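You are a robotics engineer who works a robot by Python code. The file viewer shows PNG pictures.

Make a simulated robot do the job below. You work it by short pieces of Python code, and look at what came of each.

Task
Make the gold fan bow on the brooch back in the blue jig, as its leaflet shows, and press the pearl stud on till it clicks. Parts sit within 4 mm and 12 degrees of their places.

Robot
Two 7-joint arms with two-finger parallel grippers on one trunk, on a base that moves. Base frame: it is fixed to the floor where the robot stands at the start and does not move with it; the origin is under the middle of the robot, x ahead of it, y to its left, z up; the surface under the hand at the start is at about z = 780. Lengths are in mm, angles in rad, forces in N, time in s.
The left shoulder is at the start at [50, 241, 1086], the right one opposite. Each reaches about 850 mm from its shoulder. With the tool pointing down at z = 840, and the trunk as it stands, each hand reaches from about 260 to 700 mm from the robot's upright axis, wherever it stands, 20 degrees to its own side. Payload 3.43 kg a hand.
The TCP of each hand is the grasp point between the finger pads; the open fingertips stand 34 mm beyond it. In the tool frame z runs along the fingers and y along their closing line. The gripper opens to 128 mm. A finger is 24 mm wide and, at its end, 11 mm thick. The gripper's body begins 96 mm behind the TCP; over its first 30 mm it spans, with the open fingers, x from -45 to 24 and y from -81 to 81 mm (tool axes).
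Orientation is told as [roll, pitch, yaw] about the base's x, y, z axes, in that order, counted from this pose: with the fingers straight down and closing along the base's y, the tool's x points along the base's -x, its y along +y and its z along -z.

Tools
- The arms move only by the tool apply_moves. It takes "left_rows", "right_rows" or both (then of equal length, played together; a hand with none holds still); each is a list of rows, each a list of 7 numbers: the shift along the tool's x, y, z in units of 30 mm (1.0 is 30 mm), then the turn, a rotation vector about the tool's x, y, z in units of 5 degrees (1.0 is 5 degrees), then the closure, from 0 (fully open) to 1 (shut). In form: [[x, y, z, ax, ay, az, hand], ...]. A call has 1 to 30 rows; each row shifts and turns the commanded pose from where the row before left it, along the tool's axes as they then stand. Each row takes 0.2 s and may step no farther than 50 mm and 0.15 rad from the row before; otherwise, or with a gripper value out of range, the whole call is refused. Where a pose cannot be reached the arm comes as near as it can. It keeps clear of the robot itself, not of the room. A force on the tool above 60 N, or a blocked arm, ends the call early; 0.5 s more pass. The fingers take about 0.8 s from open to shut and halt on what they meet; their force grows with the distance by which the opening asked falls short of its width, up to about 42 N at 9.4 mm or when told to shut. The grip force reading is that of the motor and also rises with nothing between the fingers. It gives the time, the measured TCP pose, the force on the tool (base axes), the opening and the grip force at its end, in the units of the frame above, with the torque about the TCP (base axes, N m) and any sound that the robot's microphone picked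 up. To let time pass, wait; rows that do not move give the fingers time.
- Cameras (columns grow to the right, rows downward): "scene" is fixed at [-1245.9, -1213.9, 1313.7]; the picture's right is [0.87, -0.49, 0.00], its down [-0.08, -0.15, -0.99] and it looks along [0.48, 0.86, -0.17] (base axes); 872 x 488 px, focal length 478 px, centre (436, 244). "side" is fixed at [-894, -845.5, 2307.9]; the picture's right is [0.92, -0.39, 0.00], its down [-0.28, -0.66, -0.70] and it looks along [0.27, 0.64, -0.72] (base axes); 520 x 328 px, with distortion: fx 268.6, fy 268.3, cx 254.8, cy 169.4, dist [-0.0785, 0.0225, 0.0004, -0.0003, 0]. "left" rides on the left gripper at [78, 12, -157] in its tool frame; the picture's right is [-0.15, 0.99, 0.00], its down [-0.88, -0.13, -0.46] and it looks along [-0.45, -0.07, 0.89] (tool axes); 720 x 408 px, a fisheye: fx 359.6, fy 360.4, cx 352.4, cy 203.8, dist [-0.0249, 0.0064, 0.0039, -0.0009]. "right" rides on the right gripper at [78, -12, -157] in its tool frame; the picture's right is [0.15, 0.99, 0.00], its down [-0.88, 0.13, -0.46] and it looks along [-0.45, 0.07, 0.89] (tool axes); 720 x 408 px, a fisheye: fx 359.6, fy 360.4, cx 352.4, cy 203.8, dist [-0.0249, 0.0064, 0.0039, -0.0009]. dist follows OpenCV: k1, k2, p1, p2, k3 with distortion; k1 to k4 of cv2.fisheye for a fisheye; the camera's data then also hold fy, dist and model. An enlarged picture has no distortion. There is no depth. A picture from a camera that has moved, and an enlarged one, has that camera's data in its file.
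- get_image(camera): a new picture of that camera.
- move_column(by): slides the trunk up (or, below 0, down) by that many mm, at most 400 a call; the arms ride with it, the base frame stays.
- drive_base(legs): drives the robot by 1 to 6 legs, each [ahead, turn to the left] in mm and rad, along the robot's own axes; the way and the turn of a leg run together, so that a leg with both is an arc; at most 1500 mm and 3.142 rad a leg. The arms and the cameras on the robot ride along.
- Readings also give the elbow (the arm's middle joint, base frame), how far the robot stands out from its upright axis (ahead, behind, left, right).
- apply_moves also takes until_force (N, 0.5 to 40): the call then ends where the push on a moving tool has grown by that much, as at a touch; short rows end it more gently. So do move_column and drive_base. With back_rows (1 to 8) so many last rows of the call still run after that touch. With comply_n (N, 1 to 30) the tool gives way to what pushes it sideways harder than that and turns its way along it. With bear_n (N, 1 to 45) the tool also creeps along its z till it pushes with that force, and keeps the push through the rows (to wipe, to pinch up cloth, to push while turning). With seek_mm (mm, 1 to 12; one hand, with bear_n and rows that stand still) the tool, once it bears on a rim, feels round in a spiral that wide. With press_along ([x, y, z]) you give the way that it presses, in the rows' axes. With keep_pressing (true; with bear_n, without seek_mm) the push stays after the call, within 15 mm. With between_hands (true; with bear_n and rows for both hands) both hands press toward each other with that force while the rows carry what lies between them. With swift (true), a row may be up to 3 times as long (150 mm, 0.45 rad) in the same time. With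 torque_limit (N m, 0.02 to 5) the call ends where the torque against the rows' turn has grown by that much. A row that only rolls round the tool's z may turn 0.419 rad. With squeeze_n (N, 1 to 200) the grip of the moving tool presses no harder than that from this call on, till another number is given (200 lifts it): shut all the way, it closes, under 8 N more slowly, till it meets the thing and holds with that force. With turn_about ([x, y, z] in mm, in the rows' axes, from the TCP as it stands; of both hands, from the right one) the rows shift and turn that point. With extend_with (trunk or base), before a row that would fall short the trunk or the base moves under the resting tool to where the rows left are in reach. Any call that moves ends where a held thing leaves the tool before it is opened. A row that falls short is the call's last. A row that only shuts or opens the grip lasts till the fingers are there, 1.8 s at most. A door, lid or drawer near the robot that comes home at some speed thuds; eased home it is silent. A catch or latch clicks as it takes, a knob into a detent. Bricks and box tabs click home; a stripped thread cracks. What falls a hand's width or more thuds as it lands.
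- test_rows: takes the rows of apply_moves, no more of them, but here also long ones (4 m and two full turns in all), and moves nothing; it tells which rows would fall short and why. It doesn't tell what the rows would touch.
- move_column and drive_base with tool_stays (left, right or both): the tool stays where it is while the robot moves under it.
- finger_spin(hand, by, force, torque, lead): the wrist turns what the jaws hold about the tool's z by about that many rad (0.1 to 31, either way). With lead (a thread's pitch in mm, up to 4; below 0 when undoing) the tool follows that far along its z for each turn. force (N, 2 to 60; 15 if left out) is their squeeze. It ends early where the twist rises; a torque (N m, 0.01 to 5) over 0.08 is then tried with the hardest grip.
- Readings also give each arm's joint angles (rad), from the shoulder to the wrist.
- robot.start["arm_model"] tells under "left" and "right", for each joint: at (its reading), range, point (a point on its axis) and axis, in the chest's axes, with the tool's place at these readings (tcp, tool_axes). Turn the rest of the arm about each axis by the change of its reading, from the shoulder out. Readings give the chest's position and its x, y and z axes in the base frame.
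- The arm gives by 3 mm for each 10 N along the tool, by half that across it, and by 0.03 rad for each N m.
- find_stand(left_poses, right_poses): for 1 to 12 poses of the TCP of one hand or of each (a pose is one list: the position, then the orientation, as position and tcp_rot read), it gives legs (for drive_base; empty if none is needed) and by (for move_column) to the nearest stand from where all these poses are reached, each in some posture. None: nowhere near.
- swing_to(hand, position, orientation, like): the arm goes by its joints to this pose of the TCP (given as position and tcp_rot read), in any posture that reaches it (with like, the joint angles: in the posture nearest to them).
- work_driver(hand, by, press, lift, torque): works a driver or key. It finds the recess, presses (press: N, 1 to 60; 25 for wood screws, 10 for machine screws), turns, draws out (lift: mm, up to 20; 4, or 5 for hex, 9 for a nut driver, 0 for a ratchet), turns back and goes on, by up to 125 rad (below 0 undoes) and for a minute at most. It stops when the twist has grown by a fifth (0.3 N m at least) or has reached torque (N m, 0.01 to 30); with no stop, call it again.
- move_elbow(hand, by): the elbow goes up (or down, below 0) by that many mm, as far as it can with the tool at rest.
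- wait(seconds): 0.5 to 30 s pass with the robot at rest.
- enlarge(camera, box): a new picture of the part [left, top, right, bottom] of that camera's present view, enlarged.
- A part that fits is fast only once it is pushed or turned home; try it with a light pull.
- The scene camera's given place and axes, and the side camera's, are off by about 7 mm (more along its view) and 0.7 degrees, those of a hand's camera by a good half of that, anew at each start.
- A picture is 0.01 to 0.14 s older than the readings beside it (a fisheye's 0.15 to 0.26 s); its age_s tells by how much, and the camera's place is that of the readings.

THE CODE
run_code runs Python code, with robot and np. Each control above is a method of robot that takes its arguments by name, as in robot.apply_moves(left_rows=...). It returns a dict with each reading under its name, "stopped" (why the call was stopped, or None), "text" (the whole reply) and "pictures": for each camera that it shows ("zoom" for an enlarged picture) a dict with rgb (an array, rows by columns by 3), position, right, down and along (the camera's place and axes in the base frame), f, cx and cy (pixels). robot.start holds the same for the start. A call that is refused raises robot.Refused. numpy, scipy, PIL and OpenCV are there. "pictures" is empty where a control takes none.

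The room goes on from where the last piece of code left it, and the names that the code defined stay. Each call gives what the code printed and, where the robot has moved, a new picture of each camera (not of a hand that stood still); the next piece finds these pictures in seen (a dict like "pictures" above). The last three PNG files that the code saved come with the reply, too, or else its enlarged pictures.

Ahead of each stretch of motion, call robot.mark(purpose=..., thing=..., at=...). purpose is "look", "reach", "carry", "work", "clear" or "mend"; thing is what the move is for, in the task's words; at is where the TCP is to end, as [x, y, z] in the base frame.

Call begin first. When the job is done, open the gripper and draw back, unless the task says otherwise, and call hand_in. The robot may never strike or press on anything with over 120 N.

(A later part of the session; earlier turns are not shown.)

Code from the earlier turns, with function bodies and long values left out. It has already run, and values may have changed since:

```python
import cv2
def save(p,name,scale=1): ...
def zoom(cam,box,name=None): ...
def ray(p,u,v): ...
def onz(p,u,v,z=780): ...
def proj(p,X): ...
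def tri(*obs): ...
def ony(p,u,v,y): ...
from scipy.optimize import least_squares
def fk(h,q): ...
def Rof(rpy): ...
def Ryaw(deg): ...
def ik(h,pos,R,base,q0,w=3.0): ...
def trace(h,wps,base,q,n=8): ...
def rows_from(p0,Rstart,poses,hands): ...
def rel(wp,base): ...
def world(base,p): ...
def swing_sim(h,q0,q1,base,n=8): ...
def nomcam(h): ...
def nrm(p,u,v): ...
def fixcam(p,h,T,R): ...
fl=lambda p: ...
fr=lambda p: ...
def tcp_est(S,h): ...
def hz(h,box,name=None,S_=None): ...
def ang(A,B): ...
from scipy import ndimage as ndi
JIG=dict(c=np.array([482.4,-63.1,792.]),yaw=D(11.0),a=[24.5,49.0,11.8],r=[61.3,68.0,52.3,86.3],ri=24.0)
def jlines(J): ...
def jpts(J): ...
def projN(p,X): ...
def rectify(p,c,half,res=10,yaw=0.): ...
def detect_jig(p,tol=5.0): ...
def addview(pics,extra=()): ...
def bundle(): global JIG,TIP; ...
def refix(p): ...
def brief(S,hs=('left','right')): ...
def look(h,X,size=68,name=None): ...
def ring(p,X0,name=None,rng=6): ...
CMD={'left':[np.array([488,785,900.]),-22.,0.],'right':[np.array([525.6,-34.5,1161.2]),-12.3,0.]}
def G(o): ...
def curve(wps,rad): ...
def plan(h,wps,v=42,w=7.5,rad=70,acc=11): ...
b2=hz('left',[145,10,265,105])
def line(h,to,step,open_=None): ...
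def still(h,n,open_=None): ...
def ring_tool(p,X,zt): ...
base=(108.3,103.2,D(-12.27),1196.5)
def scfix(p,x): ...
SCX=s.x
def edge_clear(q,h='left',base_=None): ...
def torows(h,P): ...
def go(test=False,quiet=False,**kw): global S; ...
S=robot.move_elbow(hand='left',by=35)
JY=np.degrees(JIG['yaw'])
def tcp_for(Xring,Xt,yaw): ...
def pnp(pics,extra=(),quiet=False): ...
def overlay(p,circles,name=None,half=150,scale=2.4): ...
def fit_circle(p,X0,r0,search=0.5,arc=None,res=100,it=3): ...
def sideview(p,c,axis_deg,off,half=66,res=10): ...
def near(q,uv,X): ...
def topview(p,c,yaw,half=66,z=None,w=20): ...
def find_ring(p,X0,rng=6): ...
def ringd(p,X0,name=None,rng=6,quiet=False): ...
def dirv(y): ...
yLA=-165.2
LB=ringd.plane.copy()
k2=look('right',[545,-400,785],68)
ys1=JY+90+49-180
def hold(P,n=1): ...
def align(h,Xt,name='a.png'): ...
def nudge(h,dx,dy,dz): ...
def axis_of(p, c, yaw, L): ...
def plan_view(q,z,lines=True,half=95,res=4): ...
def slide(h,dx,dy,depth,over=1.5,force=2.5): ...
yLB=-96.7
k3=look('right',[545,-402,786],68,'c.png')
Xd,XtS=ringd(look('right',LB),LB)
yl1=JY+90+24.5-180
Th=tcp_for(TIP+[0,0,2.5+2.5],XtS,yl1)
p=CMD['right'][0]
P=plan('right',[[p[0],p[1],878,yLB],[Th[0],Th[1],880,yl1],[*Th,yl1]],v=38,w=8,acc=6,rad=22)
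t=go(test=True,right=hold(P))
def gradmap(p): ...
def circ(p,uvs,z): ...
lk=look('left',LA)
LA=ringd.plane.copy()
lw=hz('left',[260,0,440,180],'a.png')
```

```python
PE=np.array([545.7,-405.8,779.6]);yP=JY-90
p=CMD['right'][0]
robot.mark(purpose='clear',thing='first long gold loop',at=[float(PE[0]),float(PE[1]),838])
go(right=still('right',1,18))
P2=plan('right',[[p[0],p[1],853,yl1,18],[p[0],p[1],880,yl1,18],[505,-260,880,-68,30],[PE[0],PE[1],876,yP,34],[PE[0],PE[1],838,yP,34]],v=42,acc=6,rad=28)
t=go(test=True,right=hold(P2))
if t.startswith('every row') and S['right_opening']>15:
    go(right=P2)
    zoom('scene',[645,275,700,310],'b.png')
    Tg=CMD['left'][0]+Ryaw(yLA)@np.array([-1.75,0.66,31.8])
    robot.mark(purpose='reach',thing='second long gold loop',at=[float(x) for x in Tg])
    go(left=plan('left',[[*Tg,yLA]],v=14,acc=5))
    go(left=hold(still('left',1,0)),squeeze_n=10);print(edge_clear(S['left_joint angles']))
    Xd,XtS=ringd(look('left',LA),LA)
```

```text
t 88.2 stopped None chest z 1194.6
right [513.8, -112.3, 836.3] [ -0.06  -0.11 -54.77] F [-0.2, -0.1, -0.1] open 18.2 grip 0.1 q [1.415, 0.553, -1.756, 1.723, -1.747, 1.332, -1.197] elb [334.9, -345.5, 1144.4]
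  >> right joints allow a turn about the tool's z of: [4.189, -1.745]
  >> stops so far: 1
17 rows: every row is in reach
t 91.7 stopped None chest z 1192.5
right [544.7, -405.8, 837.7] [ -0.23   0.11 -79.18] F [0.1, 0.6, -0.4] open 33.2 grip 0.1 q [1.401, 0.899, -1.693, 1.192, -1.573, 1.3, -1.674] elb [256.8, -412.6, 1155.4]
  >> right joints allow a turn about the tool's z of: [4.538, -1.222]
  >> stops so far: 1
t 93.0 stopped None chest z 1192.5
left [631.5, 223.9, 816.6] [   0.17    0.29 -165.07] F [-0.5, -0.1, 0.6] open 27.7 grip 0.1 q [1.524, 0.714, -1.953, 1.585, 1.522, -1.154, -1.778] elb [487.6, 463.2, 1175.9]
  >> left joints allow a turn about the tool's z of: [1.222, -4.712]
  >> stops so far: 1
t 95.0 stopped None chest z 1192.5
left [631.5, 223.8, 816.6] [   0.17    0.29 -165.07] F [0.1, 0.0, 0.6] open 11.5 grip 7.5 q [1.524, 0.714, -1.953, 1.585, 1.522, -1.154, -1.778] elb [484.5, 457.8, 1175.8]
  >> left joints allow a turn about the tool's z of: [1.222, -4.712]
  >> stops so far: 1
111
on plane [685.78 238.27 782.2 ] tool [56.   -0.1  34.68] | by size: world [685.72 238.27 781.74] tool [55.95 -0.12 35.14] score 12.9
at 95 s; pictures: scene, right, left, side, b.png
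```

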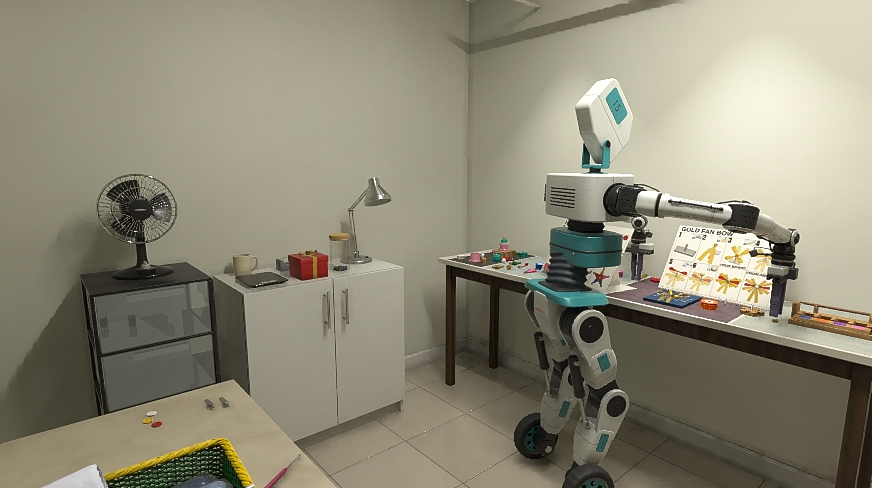

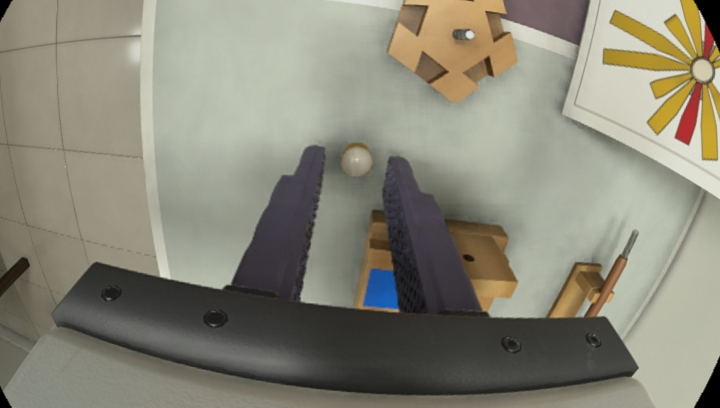

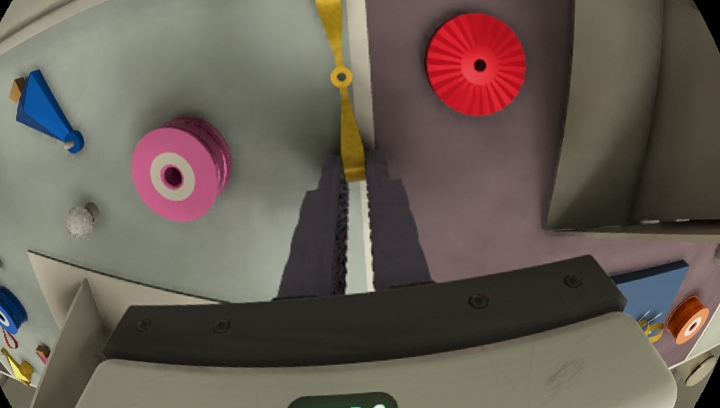

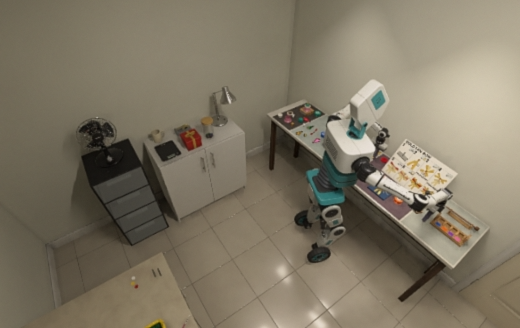

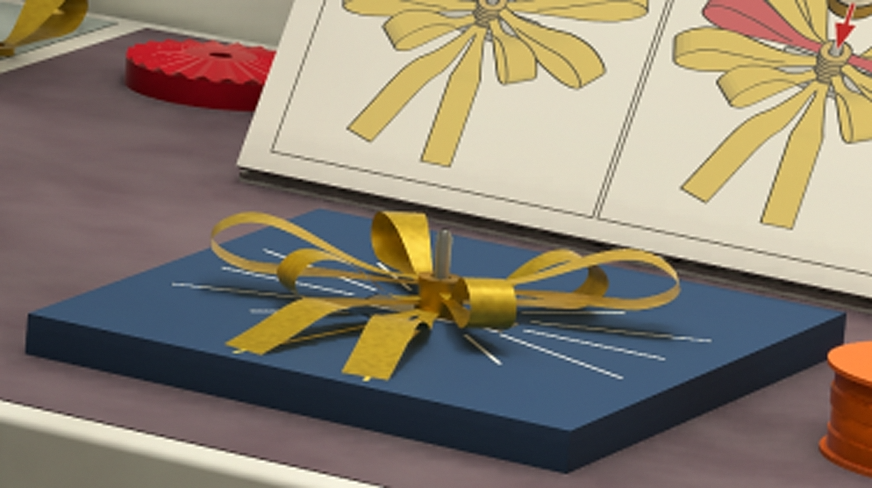

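```python
def bowside(ax,ztop,name=None):
    q=scfix(zoom('scene',[645,275,700,310]),SCX)
    q['position']=q['position']+(TIP-near(q,(443.5,230),TIP))
    return sideview(q,np.array([*JIG['c'][:2],JIG['c'][2]+ztop+0.2]),ax,6.1)
save(np.vstack([bowside(yl1,10.4),bowside(ys1,5.4)]),'b.png')
yl2=JY+90-24.5-180
Th=tcp_for(TIP+[0,0,2.5+3],XtS,yl2);p=CMD['left'][0]
P=plan('left',[[p[0],p[1],880,yLA],[600,190,886,-135],[580,90,886,-112],[520,-30,886,yl2],[Th[0],Th[1],884,yl2],[*Th,yl2]],v=34,w=7.5,acc=6,rad=28)
qq=np.array(S['left_joint angles']);cl=[]
for x in P: qq,e,_=ik('left',x[:3],Ryaw(x[3]),base,qq);cl.append(edge_clear(qq))
qq,e,_=ik('left',Th-[0,0,18],Ryaw(yl2),base,qq);print(cl,edge_clear(qq),qq)
t=go(test=True,left=hold(P))
if t.startswith('every row') and min(cl)>88:
    robot.mark(purpose='carry',thing='second long gold loop',at=[float(Th[0]),float(Th[1]),839])
    go(left=hold(P))
    err,Xt,gg=align('left',XtS)
```

```text
[113, 119, 128, 138, 142, 143, 142, 142, 142, 141, 138, 132, 128, 125, 125, 126, 127, 128, 126, 118, 112, 111] 99 [ 1.47 -0.27 -1.88  1.16  1.59 -1.28 -0.16]
23 rows: every row is in reach
t 99.7 stopped None chest z 1195.4
left [469.0, -120.3, 854.6] [   0.29    0.06 -103.48] F [0.1, 0.7, 0.2] open 11.5 grip 7.2 q [1.494, -0.257, -1.843, 1.187, 1.592, -1.309, -0.14] elb [474.0, 167.7, 1166.1]
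  >> left joints allow a turn about the tool's z of: [2.793, -3.142]
  >> stops so far: 1
on plane [482.07 -65.86 819.52] tool [55.95 -0.15 35.14] | by size: world [482.07 -65.87 819.44] tool [55.94 -0.15 35.22] score 13.5
9 pts, rms 0.61 max 2.0 T [ 467.98 -120.77  854.71] dT [-1.02 -0.47  0.11] rpy [   0.26    0.01 -103.52]
ring - tip [-0.28 -0.77  4.62] ring top over jig 29.05
at 100 s; pictures: scene, left, side, b.png, a.png
```

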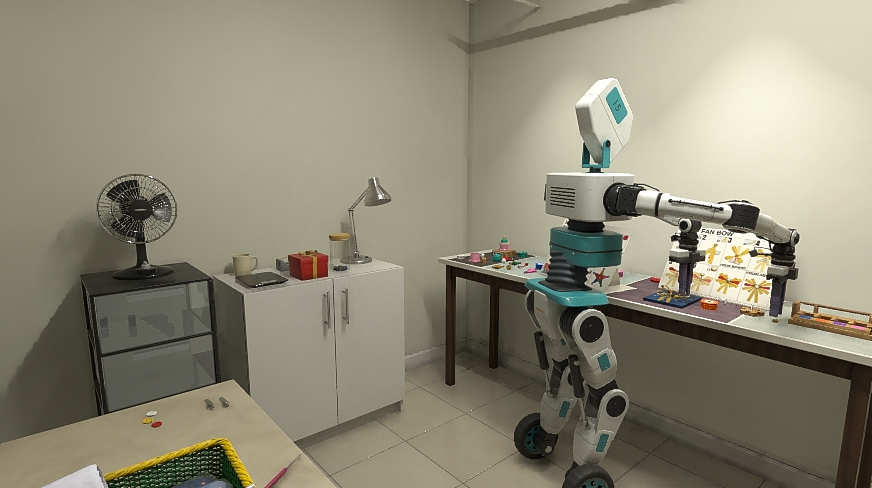

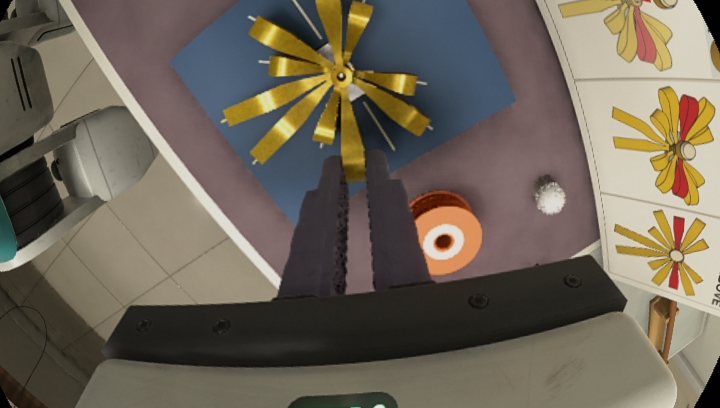

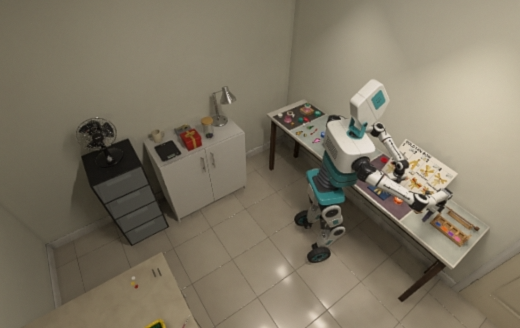

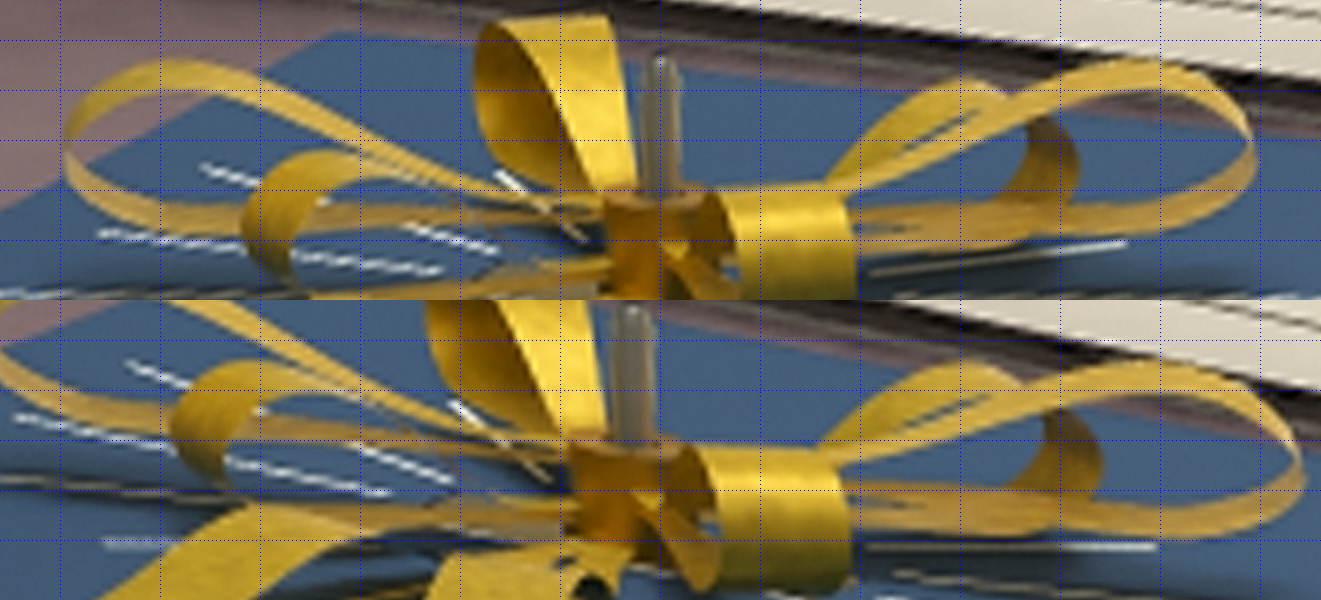

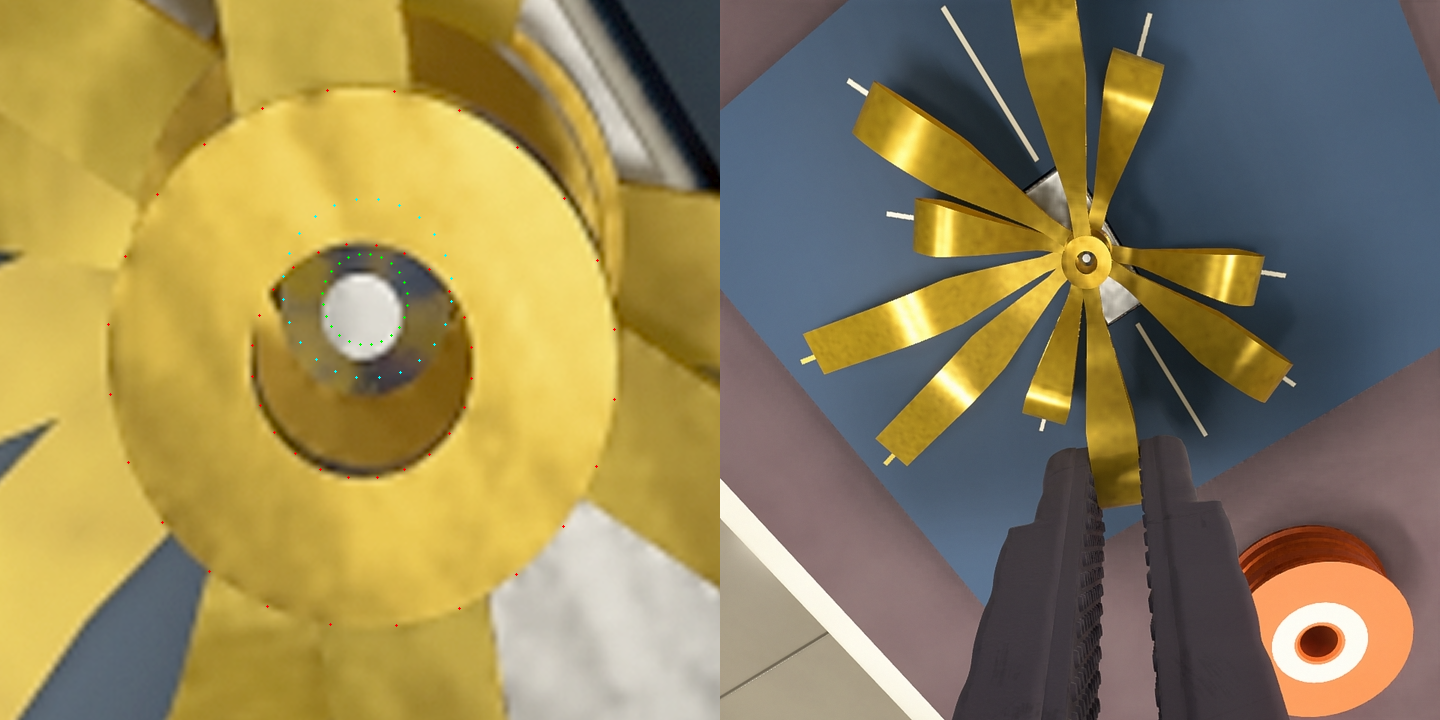

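```python
slide('left',0.25,0.55,15.6,over=0)
err,Xt,gg=align('left',XtS);print(edge_clear(S['left_joint angles']))
zoom('scene',[645,275,700,310],'b.png')
```

```text
t 101.9 stopped None chest z 1196.5
left [470.5, -120.5, 839.5] [   0.29    0.11 -103.48] F [-0.4, 0.9, 1.7] open 11.5 grip 7.6 q [1.475, -0.267, -1.878, 1.162, 1.592, -1.276, -0.152] elb [471.0, 166.4, 1161.1]
  >> left joints allow a turn about the tool's z of: [2.793, -3.142]
  >> stops so far: 1
went down 15.6
on plane [483.37 -65.96 804.48] tool [55.97 -0.37 35.14] | by size: world [483.4  -65.92 804.81] tool [56.01 -0.35 34.8 ] score 11.4
7 pts, rms 0.41 max 0.9 T [ 469.51 -120.09  838.5 ] dT [-0.99  0.41 -1.  ] rpy [   0.26    0.11 -103.54]
ring - tip [  1.11   0.08 -11.06] ring top over jig 13.37
101
at 102 s; pictures: scene, left, side, a.png, b.png
```

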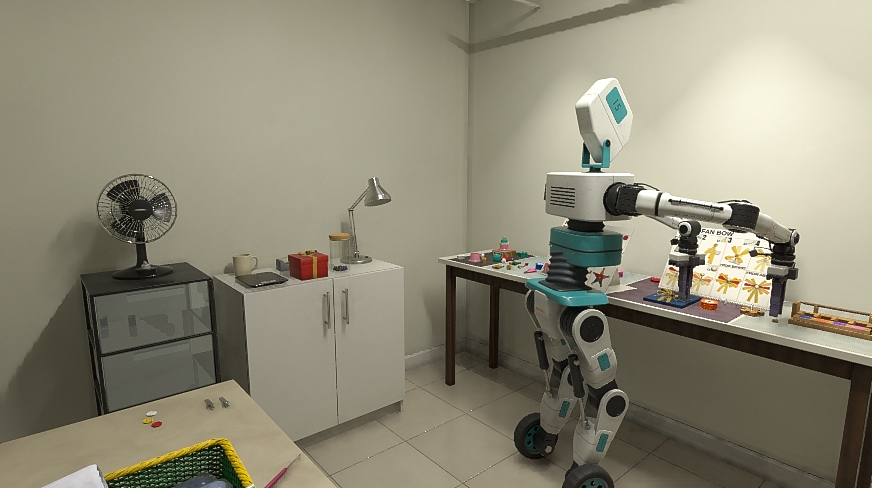

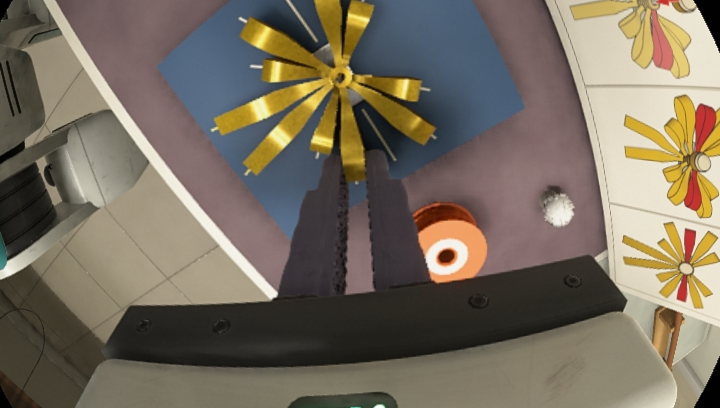

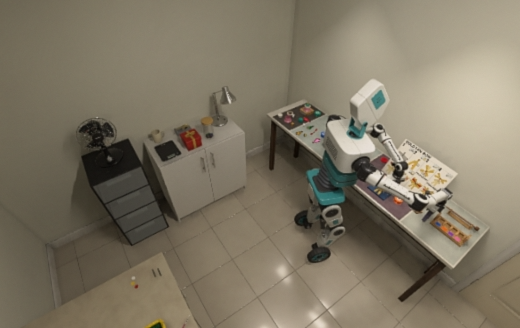

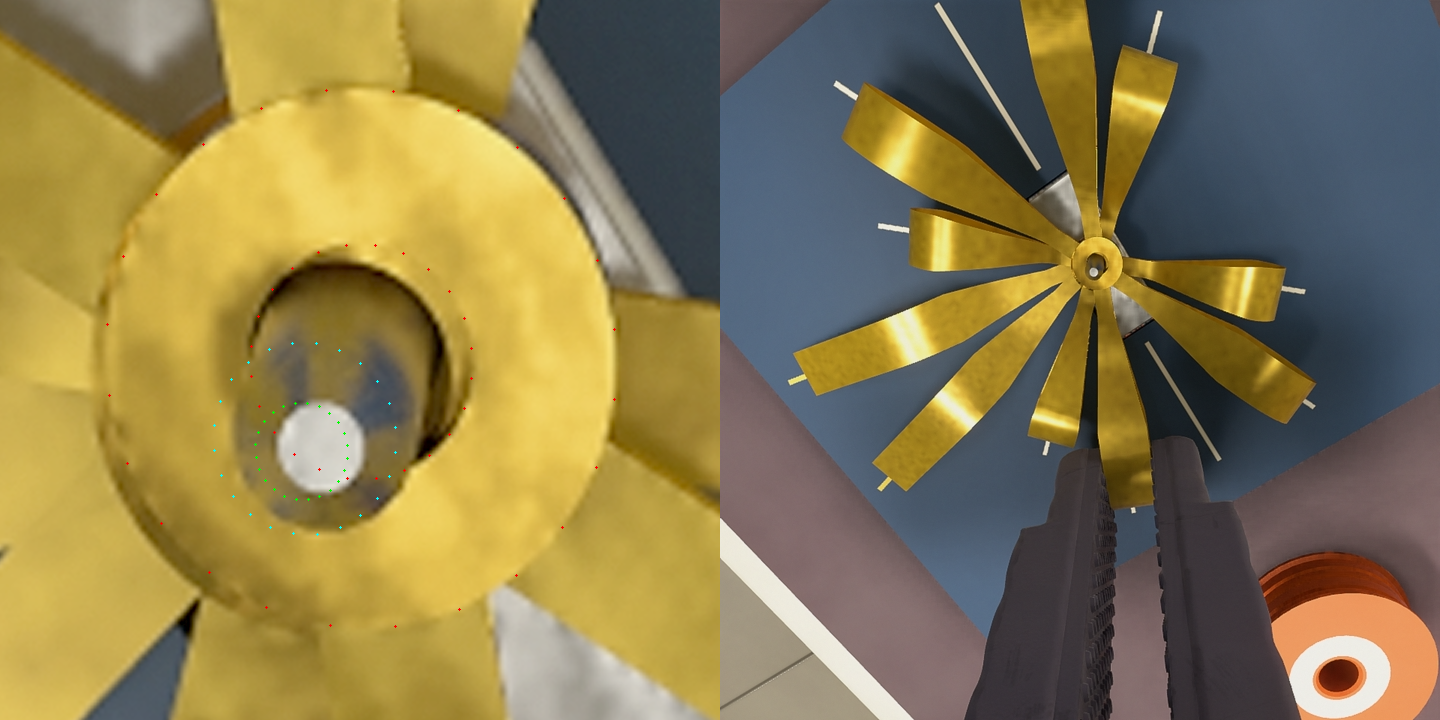

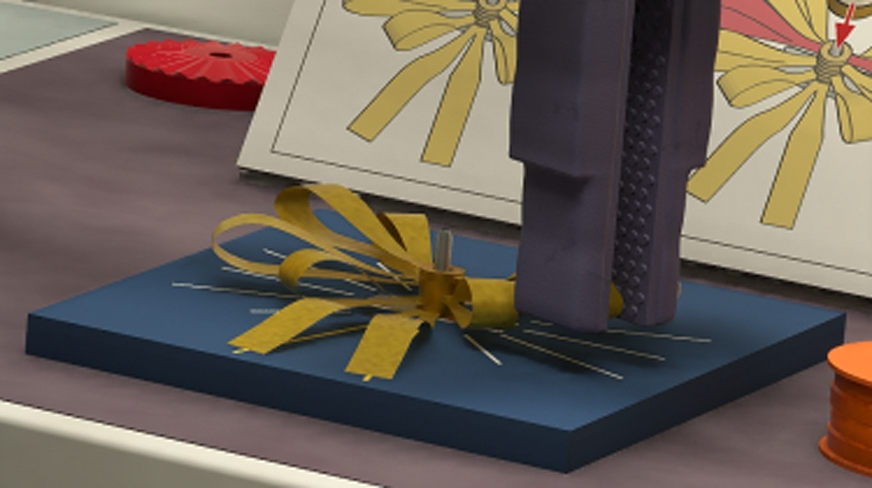

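```python
qb=refix(b2);RED=onz(qb,406,391,782.1);yRD=axis_of(qb,RED,25.1,53);print(RED,yRD);yRD=25.0
GRD=RED+50*dirv(yRD);GRD[2]=782+31.3+5.2
p=CMD['left'][0]
Wout=[[p[0],p[1],858,yl2,18],[p[0],p[1],888,yl2,18],[520,-30,910,-100,26],[580,90,940,-85,26],[585,340,965,-45,26],[580,560,965,-10,26],[520,700,945,15,26],[GRD[0],GRD[1],900,yRD,26],[GRD[0],GRD[1],845,yRD,26]]
Wback=[[*GRD,yRD],[GRD[0],GRD[1],890,yRD],[540,700,945,0],[585,560,965,-25],[590,340,965,-60],[575,90,940,yP],[520,-40,900,yP],[490.6,-114.7,885,yP],[490.6,-114.7,848,yP]]
trace('left',[[*p,yl2]]+[[round(float(x),1) for x in w[:4]] for w in Wout+Wback],base,np.array(S['left_joint angles']),n=12)
go(test=True,left=np.array([[*w[:4],0.8] for w in Wout+Wback]))
```

```text
[366.37 716.08 782.1 ] 24.8
left [468.4, -119.4, 858.0, -103.8] err 0.0 0.0 [ 1.51 -0.26 -1.85  1.19  1.61 -1.3  -0.15] elbow [ 475.  171. 1173.]
left [468.4, -119.4, 888.0, -103.8] err 0.0 0.0 [ 1.56 -0.24 -1.81  1.22  1.64 -1.35 -0.14] elbow [ 478.  174. 1189.]
left [520.0, -30.0, 910.0, -100.0] err 0.0 0.0 [ 1.63  0.07 -1.81  1.48  1.65 -1.35 -0.13] elbow [ 512.  264. 1211.]
left [580.0, 90.0, 940.0, -85.0] err 0.0 0.0 [ 1.71  0.44 -1.82  1.66  1.68 -1.38 -0.07] elbow [ 513.  378. 1232.]
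left [585.0, 340.0, 965.0, -45.0] err 0.0 0.0 [ 1.85  1.18 -1.89  1.94  1.65 -1.48  0.17] elbow [ 397.  573. 1228.]
left [580.0, 560.0, 965.0, -10.0] err 0.0 0.0 [ 1.91  1.59 -1.89  1.68  1.57 -1.59  0.12] elbow [ 287.  629. 1195.]
left [520.0, 700.0, 945.0, 15.0] err 0.0 0.0 [ 1.91  1.81 -1.86  1.44  1.49 -1.6   0.12] elbow [ 226.  637. 1173.]
left [411.7, 737.2, 900.0, 25.0] err 0.0 0.0 [ 1.87  2.12 -1.86  1.57  1.42 -1.54  0.12] elbow [ 133.  626. 1148.]
left [411.7, 737.2, 845.0, 25.0] err 0.0 0.0 [ 1.91  2.1  -2.05  1.51  1.41 -1.38  0.12] elbow [ 139.  626. 1141.]
left [411.7, 737.2, 818.5, 25.0] err 0.0 0.0 [ 1.94  2.09 -2.15  1.48  1.41 -1.3   0.11] elbow [ 145.  626. 1136.]
left [411.7, 737.2, 890.0, 25.0] err 0.0 0.0 [ 1.88  2.12 -1.89  1.56  1.41 -1.51  0.12] elbow [ 133.  625. 1147.]
left [540.0, 700.0, 945.0, 0.0] err 0.0 0.0 [ 1.92  1.74 -1.89  1.37  1.51 -1.58 -0.15] elbow [ 246.  636. 1180.]
left [585.0, 560.0, 965.0, -25.0] err 0.0 0.0 [ 1.92  1.58 -1.9   1.66  1.57 -1.59 -0.14] elbow [ 292.  627. 1196.]
left [590.0, 340.0, 965.0, -60.0] err 0.0 0.0 [ 1.85  1.17 -1.9   1.92  1.65 -1.47 -0.1 ] elbow [ 399.  571. 1229.]
left [575.0, 90.0, 940.0, -79.3] err 0.0 0.0 [ 1.72  0.44 -1.82  1.68  1.69 -1.37  0.04] elbow [ 513.  378. 1234.]
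left [520.0, -40.0, 900.0, -79.3] err 0.0 0.0 [ 1.62  0.03 -1.83  1.43  1.66 -1.33  0.22] elbow [ 509.  252. 1207.]
left [490.6, -114.7, 885.0, -79.3] err 0.0 0.0 [ 1.56 -0.23 -1.82  1.17  1.66 -1.34  0.22] elbow [ 480.  178. 1189.]
left [490.6, -114.7, 848.0, -79.3] err 0.0 0.0 [ 1.49 -0.25 -1.87  1.13  1.62 -1.28  0.21] elbow [ 476.  174. 1168.]
18 rows: every row is in reach
at 102 s; pictures: scene, side
```

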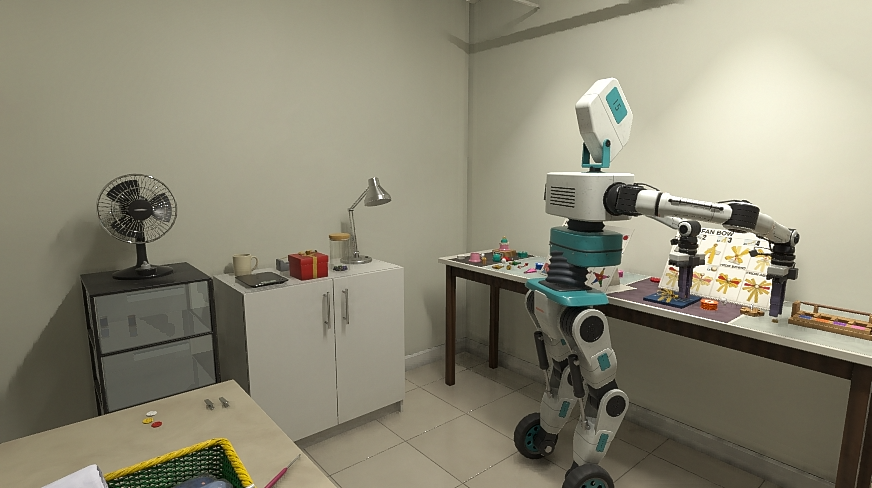

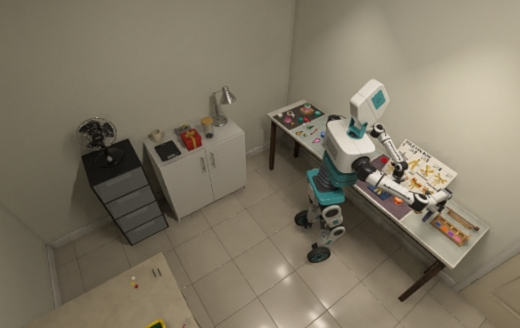

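```python
robot.mark(purpose='clear',thing='second long gold loop',at=[float(p[0]),float(p[1]),880])
go(left=still('left',1,18))
P=plan('left',Wout[:-1]+[[GRD[0],GRD[1],850,yRD,26]],v=48,w=8,acc=8,rad=45);print(len(P))
P=hold(P) if len(P)<30 else P
t=go(test=True,left=P)
if t.startswith('every row') and S['left_opening']>15:
    robot.mark(purpose='reach',thing='red loop',at=[float(x) for x in GRD])
    go(left=P)
    lk=look('left',RED);Xd,XtL=ringd(lk,RED);RED=ringd.plane.copy()
    lw=hz('left',[260,0,440,180],'a.png');save(topview(lw,RED,yRD,z=787),'c.png')
    zoom('scene',[645,275,700,310],'b.png')
```

```text
t 102.7 stopped None chest z 1196.5
left [470.4, -120.5, 839.5] [   0.29    0.11 -103.48] F [0.2, 1.6, 1.2] open 18.8 grip 0.1 q [1.475, -0.267, -1.878, 1.162, 1.592, -1.276, -0.15] elb [471.0, 166.4, 1161.1]
  >> left joints allow a turn about the tool's z of: [2.793, -3.142]
  >> stops so far: 1
28
29 rows: every row is in reach
t 108.8 stopped None chest z 1196.6
left [410.9, 737.6, 847.3] [-0.23 -0.11 25.04] F [0.3, 0.2, -0.4] open 26.5 grip 0.1 q [1.92, 2.112, -2.042, 1.511, 1.407, -1.393, 0.106] elb [138.0, 625.5, 1140.1]
  >> left joints allow a turn about the tool's z of: [3.142, -2.967]
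  >> stops so far: 1
on plane [366.98 716.15 782.1 ] tool [49.   -0.59 65.11] | by size: world [366.89 716.14 782.71] tool [49.08 -0.56 64.5 ] score 15.0
at 109 s; pictures: scene, left, side, a.png, c.png, b.png
```

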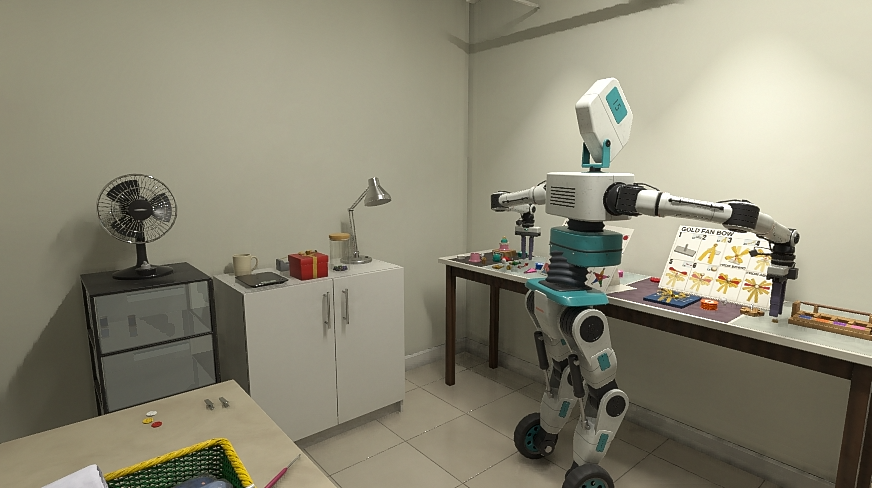

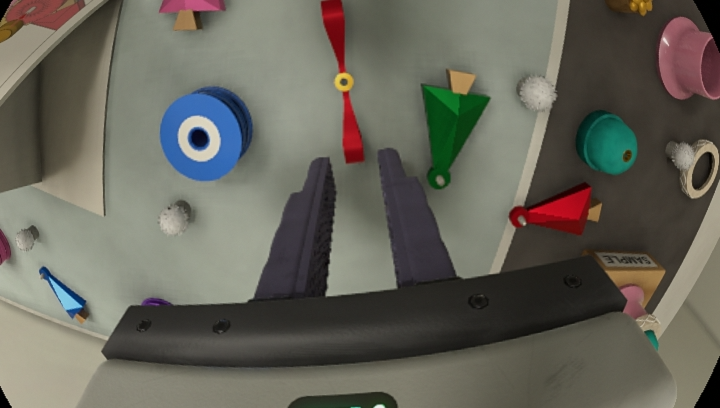

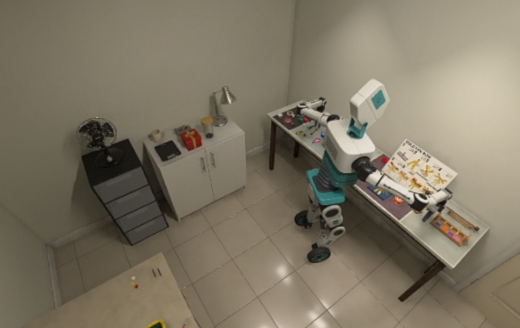

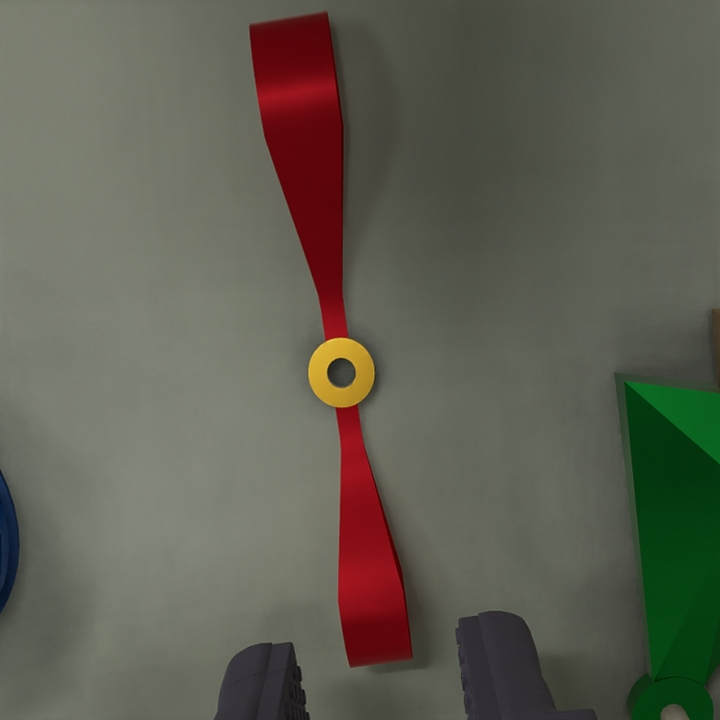

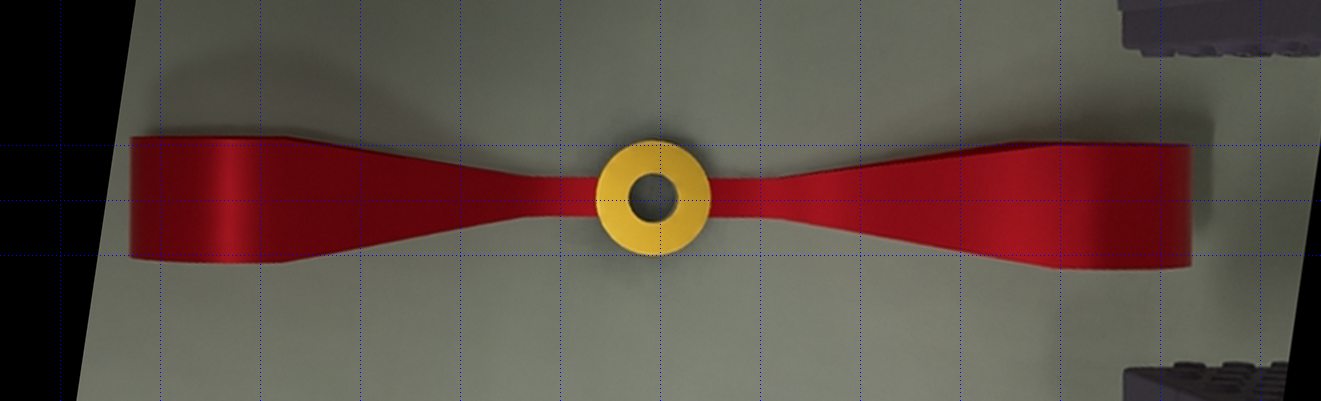

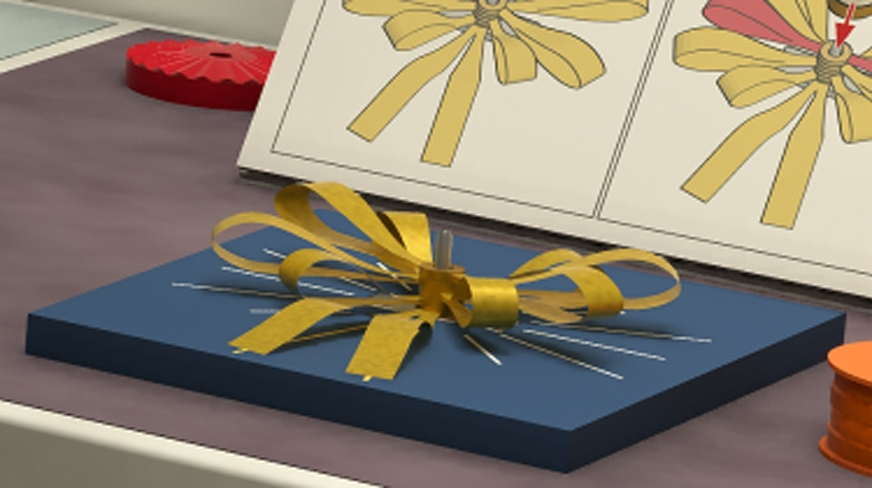

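```python
yRD=24.7
Tg=CMD['left'][0]+Ryaw(25)@np.array([-1.5,-0.6,27.4])
go(left=plan('left',[[*Tg,yRD]],v=14,acc=5))
go(left=hold(still('left',1,0)),squeeze_n=10)
Xd,XtS=ringd(look('left',RED),RED);r1=hz('left',[260,0,440,200])
Th=tcp_for(TIP+[0,0,2.5+3],XtS,yP);p=CMD['left'][0]
if 9<S['left_opening']<13:
    robot.mark(purpose='carry',thing='red loop',at=[float(Th[0]),float(Th[1]),848])
    go(left=hold(plan('left',[[*(p+[0,0,32]),yRD]],v=16,acc=5)))
    T,R=tcp_est(S,'left');Xg=T+R@XtS;Xd,Xt=ringd(look('left',Xg),Xg,rng=3)
    r2=hz('left',[260,0,440,200]);save(np.hstack([r1['rgb'],r2['rgb']]),'a.png')
    zoom('scene',[500,245,555,278],'b.png')
```

```text
t 110.0 stopped None chest z 1196.5
left [413.2, 736.7, 818.2] [-0.29 -0.17 24.87] F [-0.1, 0.1, -0.2] open 26.5 grip 0.1 q [1.939, 2.089, -2.142, 1.475, 1.415, -1.309, 0.106] elb [146.2, 627.7, 1138.5]
  >> left joints allow a turn about the tool's z of: [2.967, -2.967]
  >> stops so far: 1
t 111.8 stopped None chest z 1196.5
left [413.1, 736.9, 818.1] [-0.29 -0.11 24.98] F [-0.3, 0.9, -0.1] open 11.4 grip 14.8 q [1.939, 2.089, -2.142, 1.475, 1.415, -1.309, 0.106] elb [146.2, 627.7, 1138.5]
  >> left joints allow a turn about the tool's z of: [2.967, -2.967]
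  >> stops so far: 1
on plane [366.87 715.57 782.1 ] tool [50.99  0.37 35.9 ] | by size: world [367.04 715.58 781.01] tool [50.83  0.32 36.99] score 14.2
t 113.2 stopped None chest z 1194.3
left [411.7, 737.5, 852.4] [-0.29 -0.23 24.98] F [0.2, 0.1, -1.1] open 11.4 grip 14.3 q [1.904, 2.11, -2.014, 1.52, 1.412, -1.407, 0.11] elb [136.5, 622.3, 1139.4]
  >> left joints allow a turn about the tool's z of: [2.967, -2.967]
  >> stops so far: 1
on plane [365.71 716.2  815.2 ] tool [50.84  0.3  36.99] | by size: world [365.71 716.2  815.19] tool [50.83  0.3  37.01] score 12.7
at 113 s; pictures: scene, left, side, a.png, b.png
```

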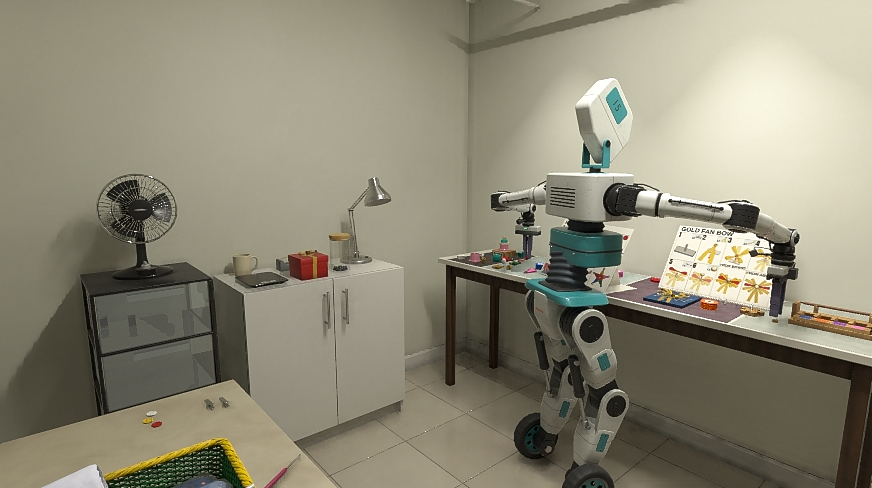

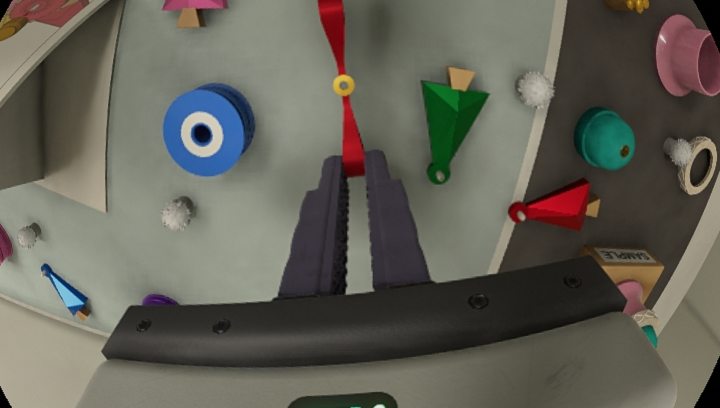

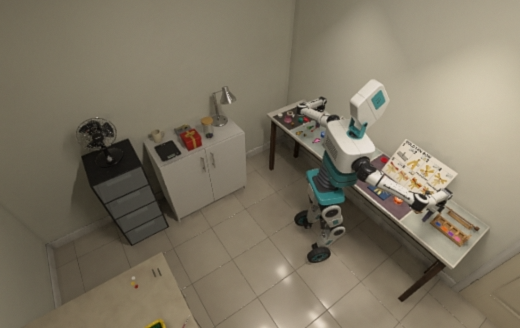

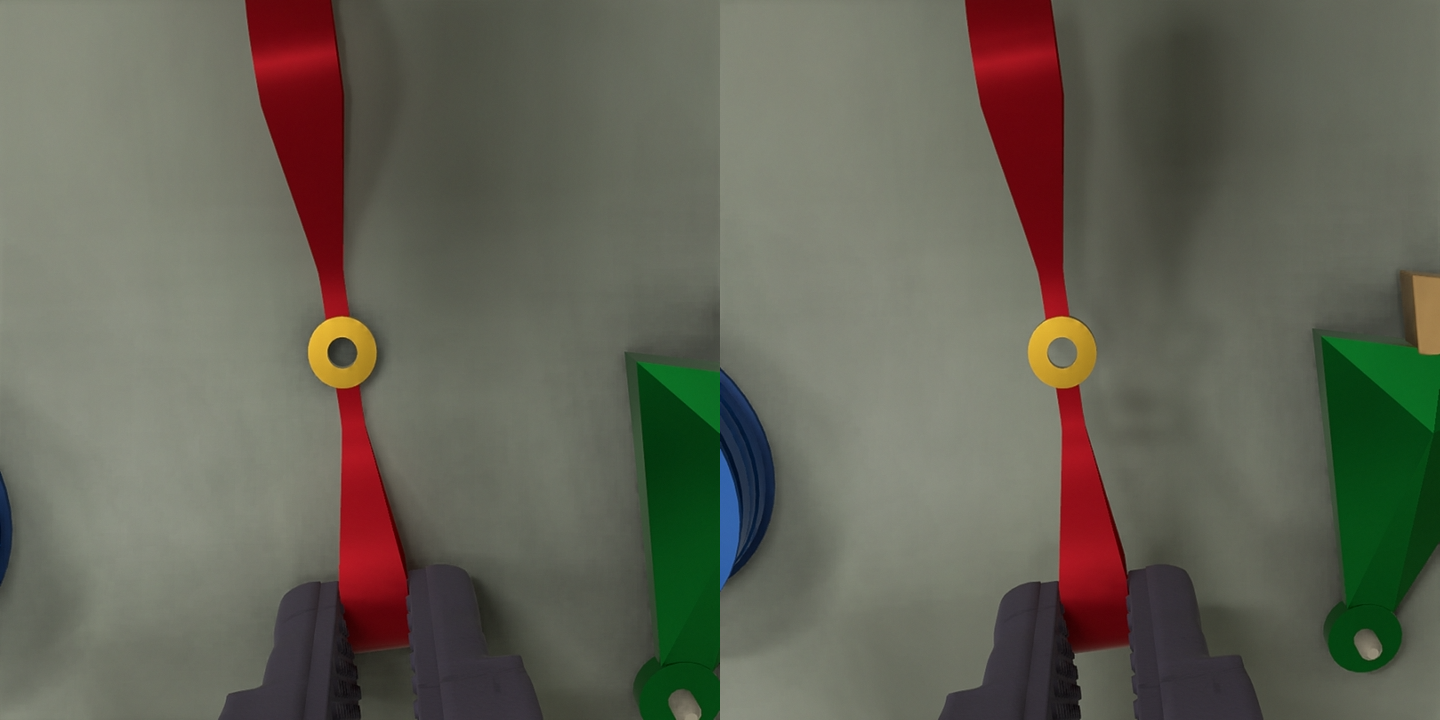

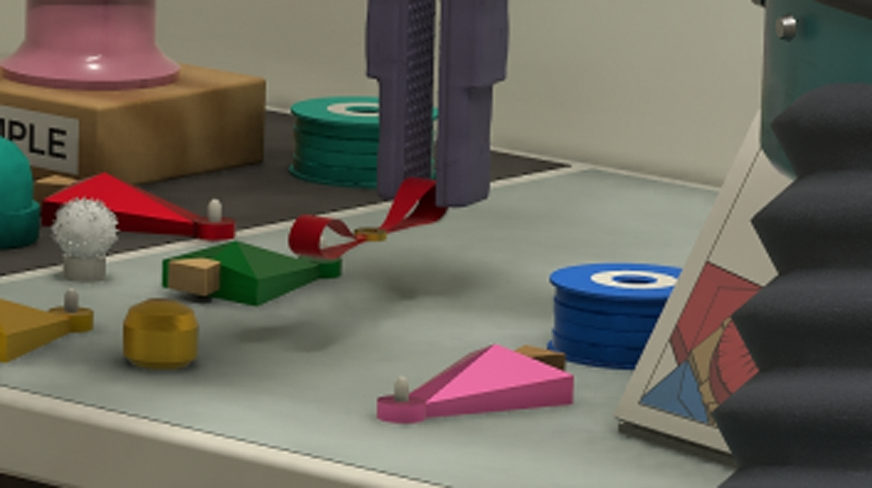

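```python
p=CMD['left'][0]
W=[[p[0],p[1],890,yRD],[540,700,945,0],[585,560,965,-28],[590,340,965,-62],[575,90,940,yP],[520,-40,902,yP],[Th[0],Th[1],892,yP],[*Th,yP]]
P=hold(plan('left',W,v=46,w=8,acc=8,rad=45));print(len(P))
t=go(test=True,left=P)
if t.startswith('every row'):
    go(left=P)
    err,Xt,gg=align('left',XtS);print(edge_clear(S['left_joint angles']))
    zoom('scene',[645,275,700,310],'b.png')
```

```text
30
30 rows: every row is in reach
t 119.4 stopped None chest z 1193.3
left [490.7, -116.8, 856.1] [  0.34  -0.17 -79.01] F [1.1, -0.7, 0.0] open 11.4 grip 14.3 q [1.518, -0.246, -1.864, 1.136, 1.637, -1.293, 0.22] elb [478.5, 173.9, 1169.9]
  >> left joints allow a turn about the tool's z of: [3.142, -2.793]
  >> stops so far: 1
on plane [481.47 -66.9  818.96] tool [50.86  0.23 36.99] | by size: world [481.48 -66.84 819.32] tool [50.91  0.25 36.63] score 13.9
5 pts, rms 0.29 max 0.8 T [ 491.79 -117.18  856.88] dT [ 1.09 -0.38  0.78] rpy [  0.35  -0.17 -78.87]
ring - tip [ 1.11 -1.64  5.22] ring top over jig 29.65
115
at 119 s; pictures: scene, left, side, a.png, b.png
```

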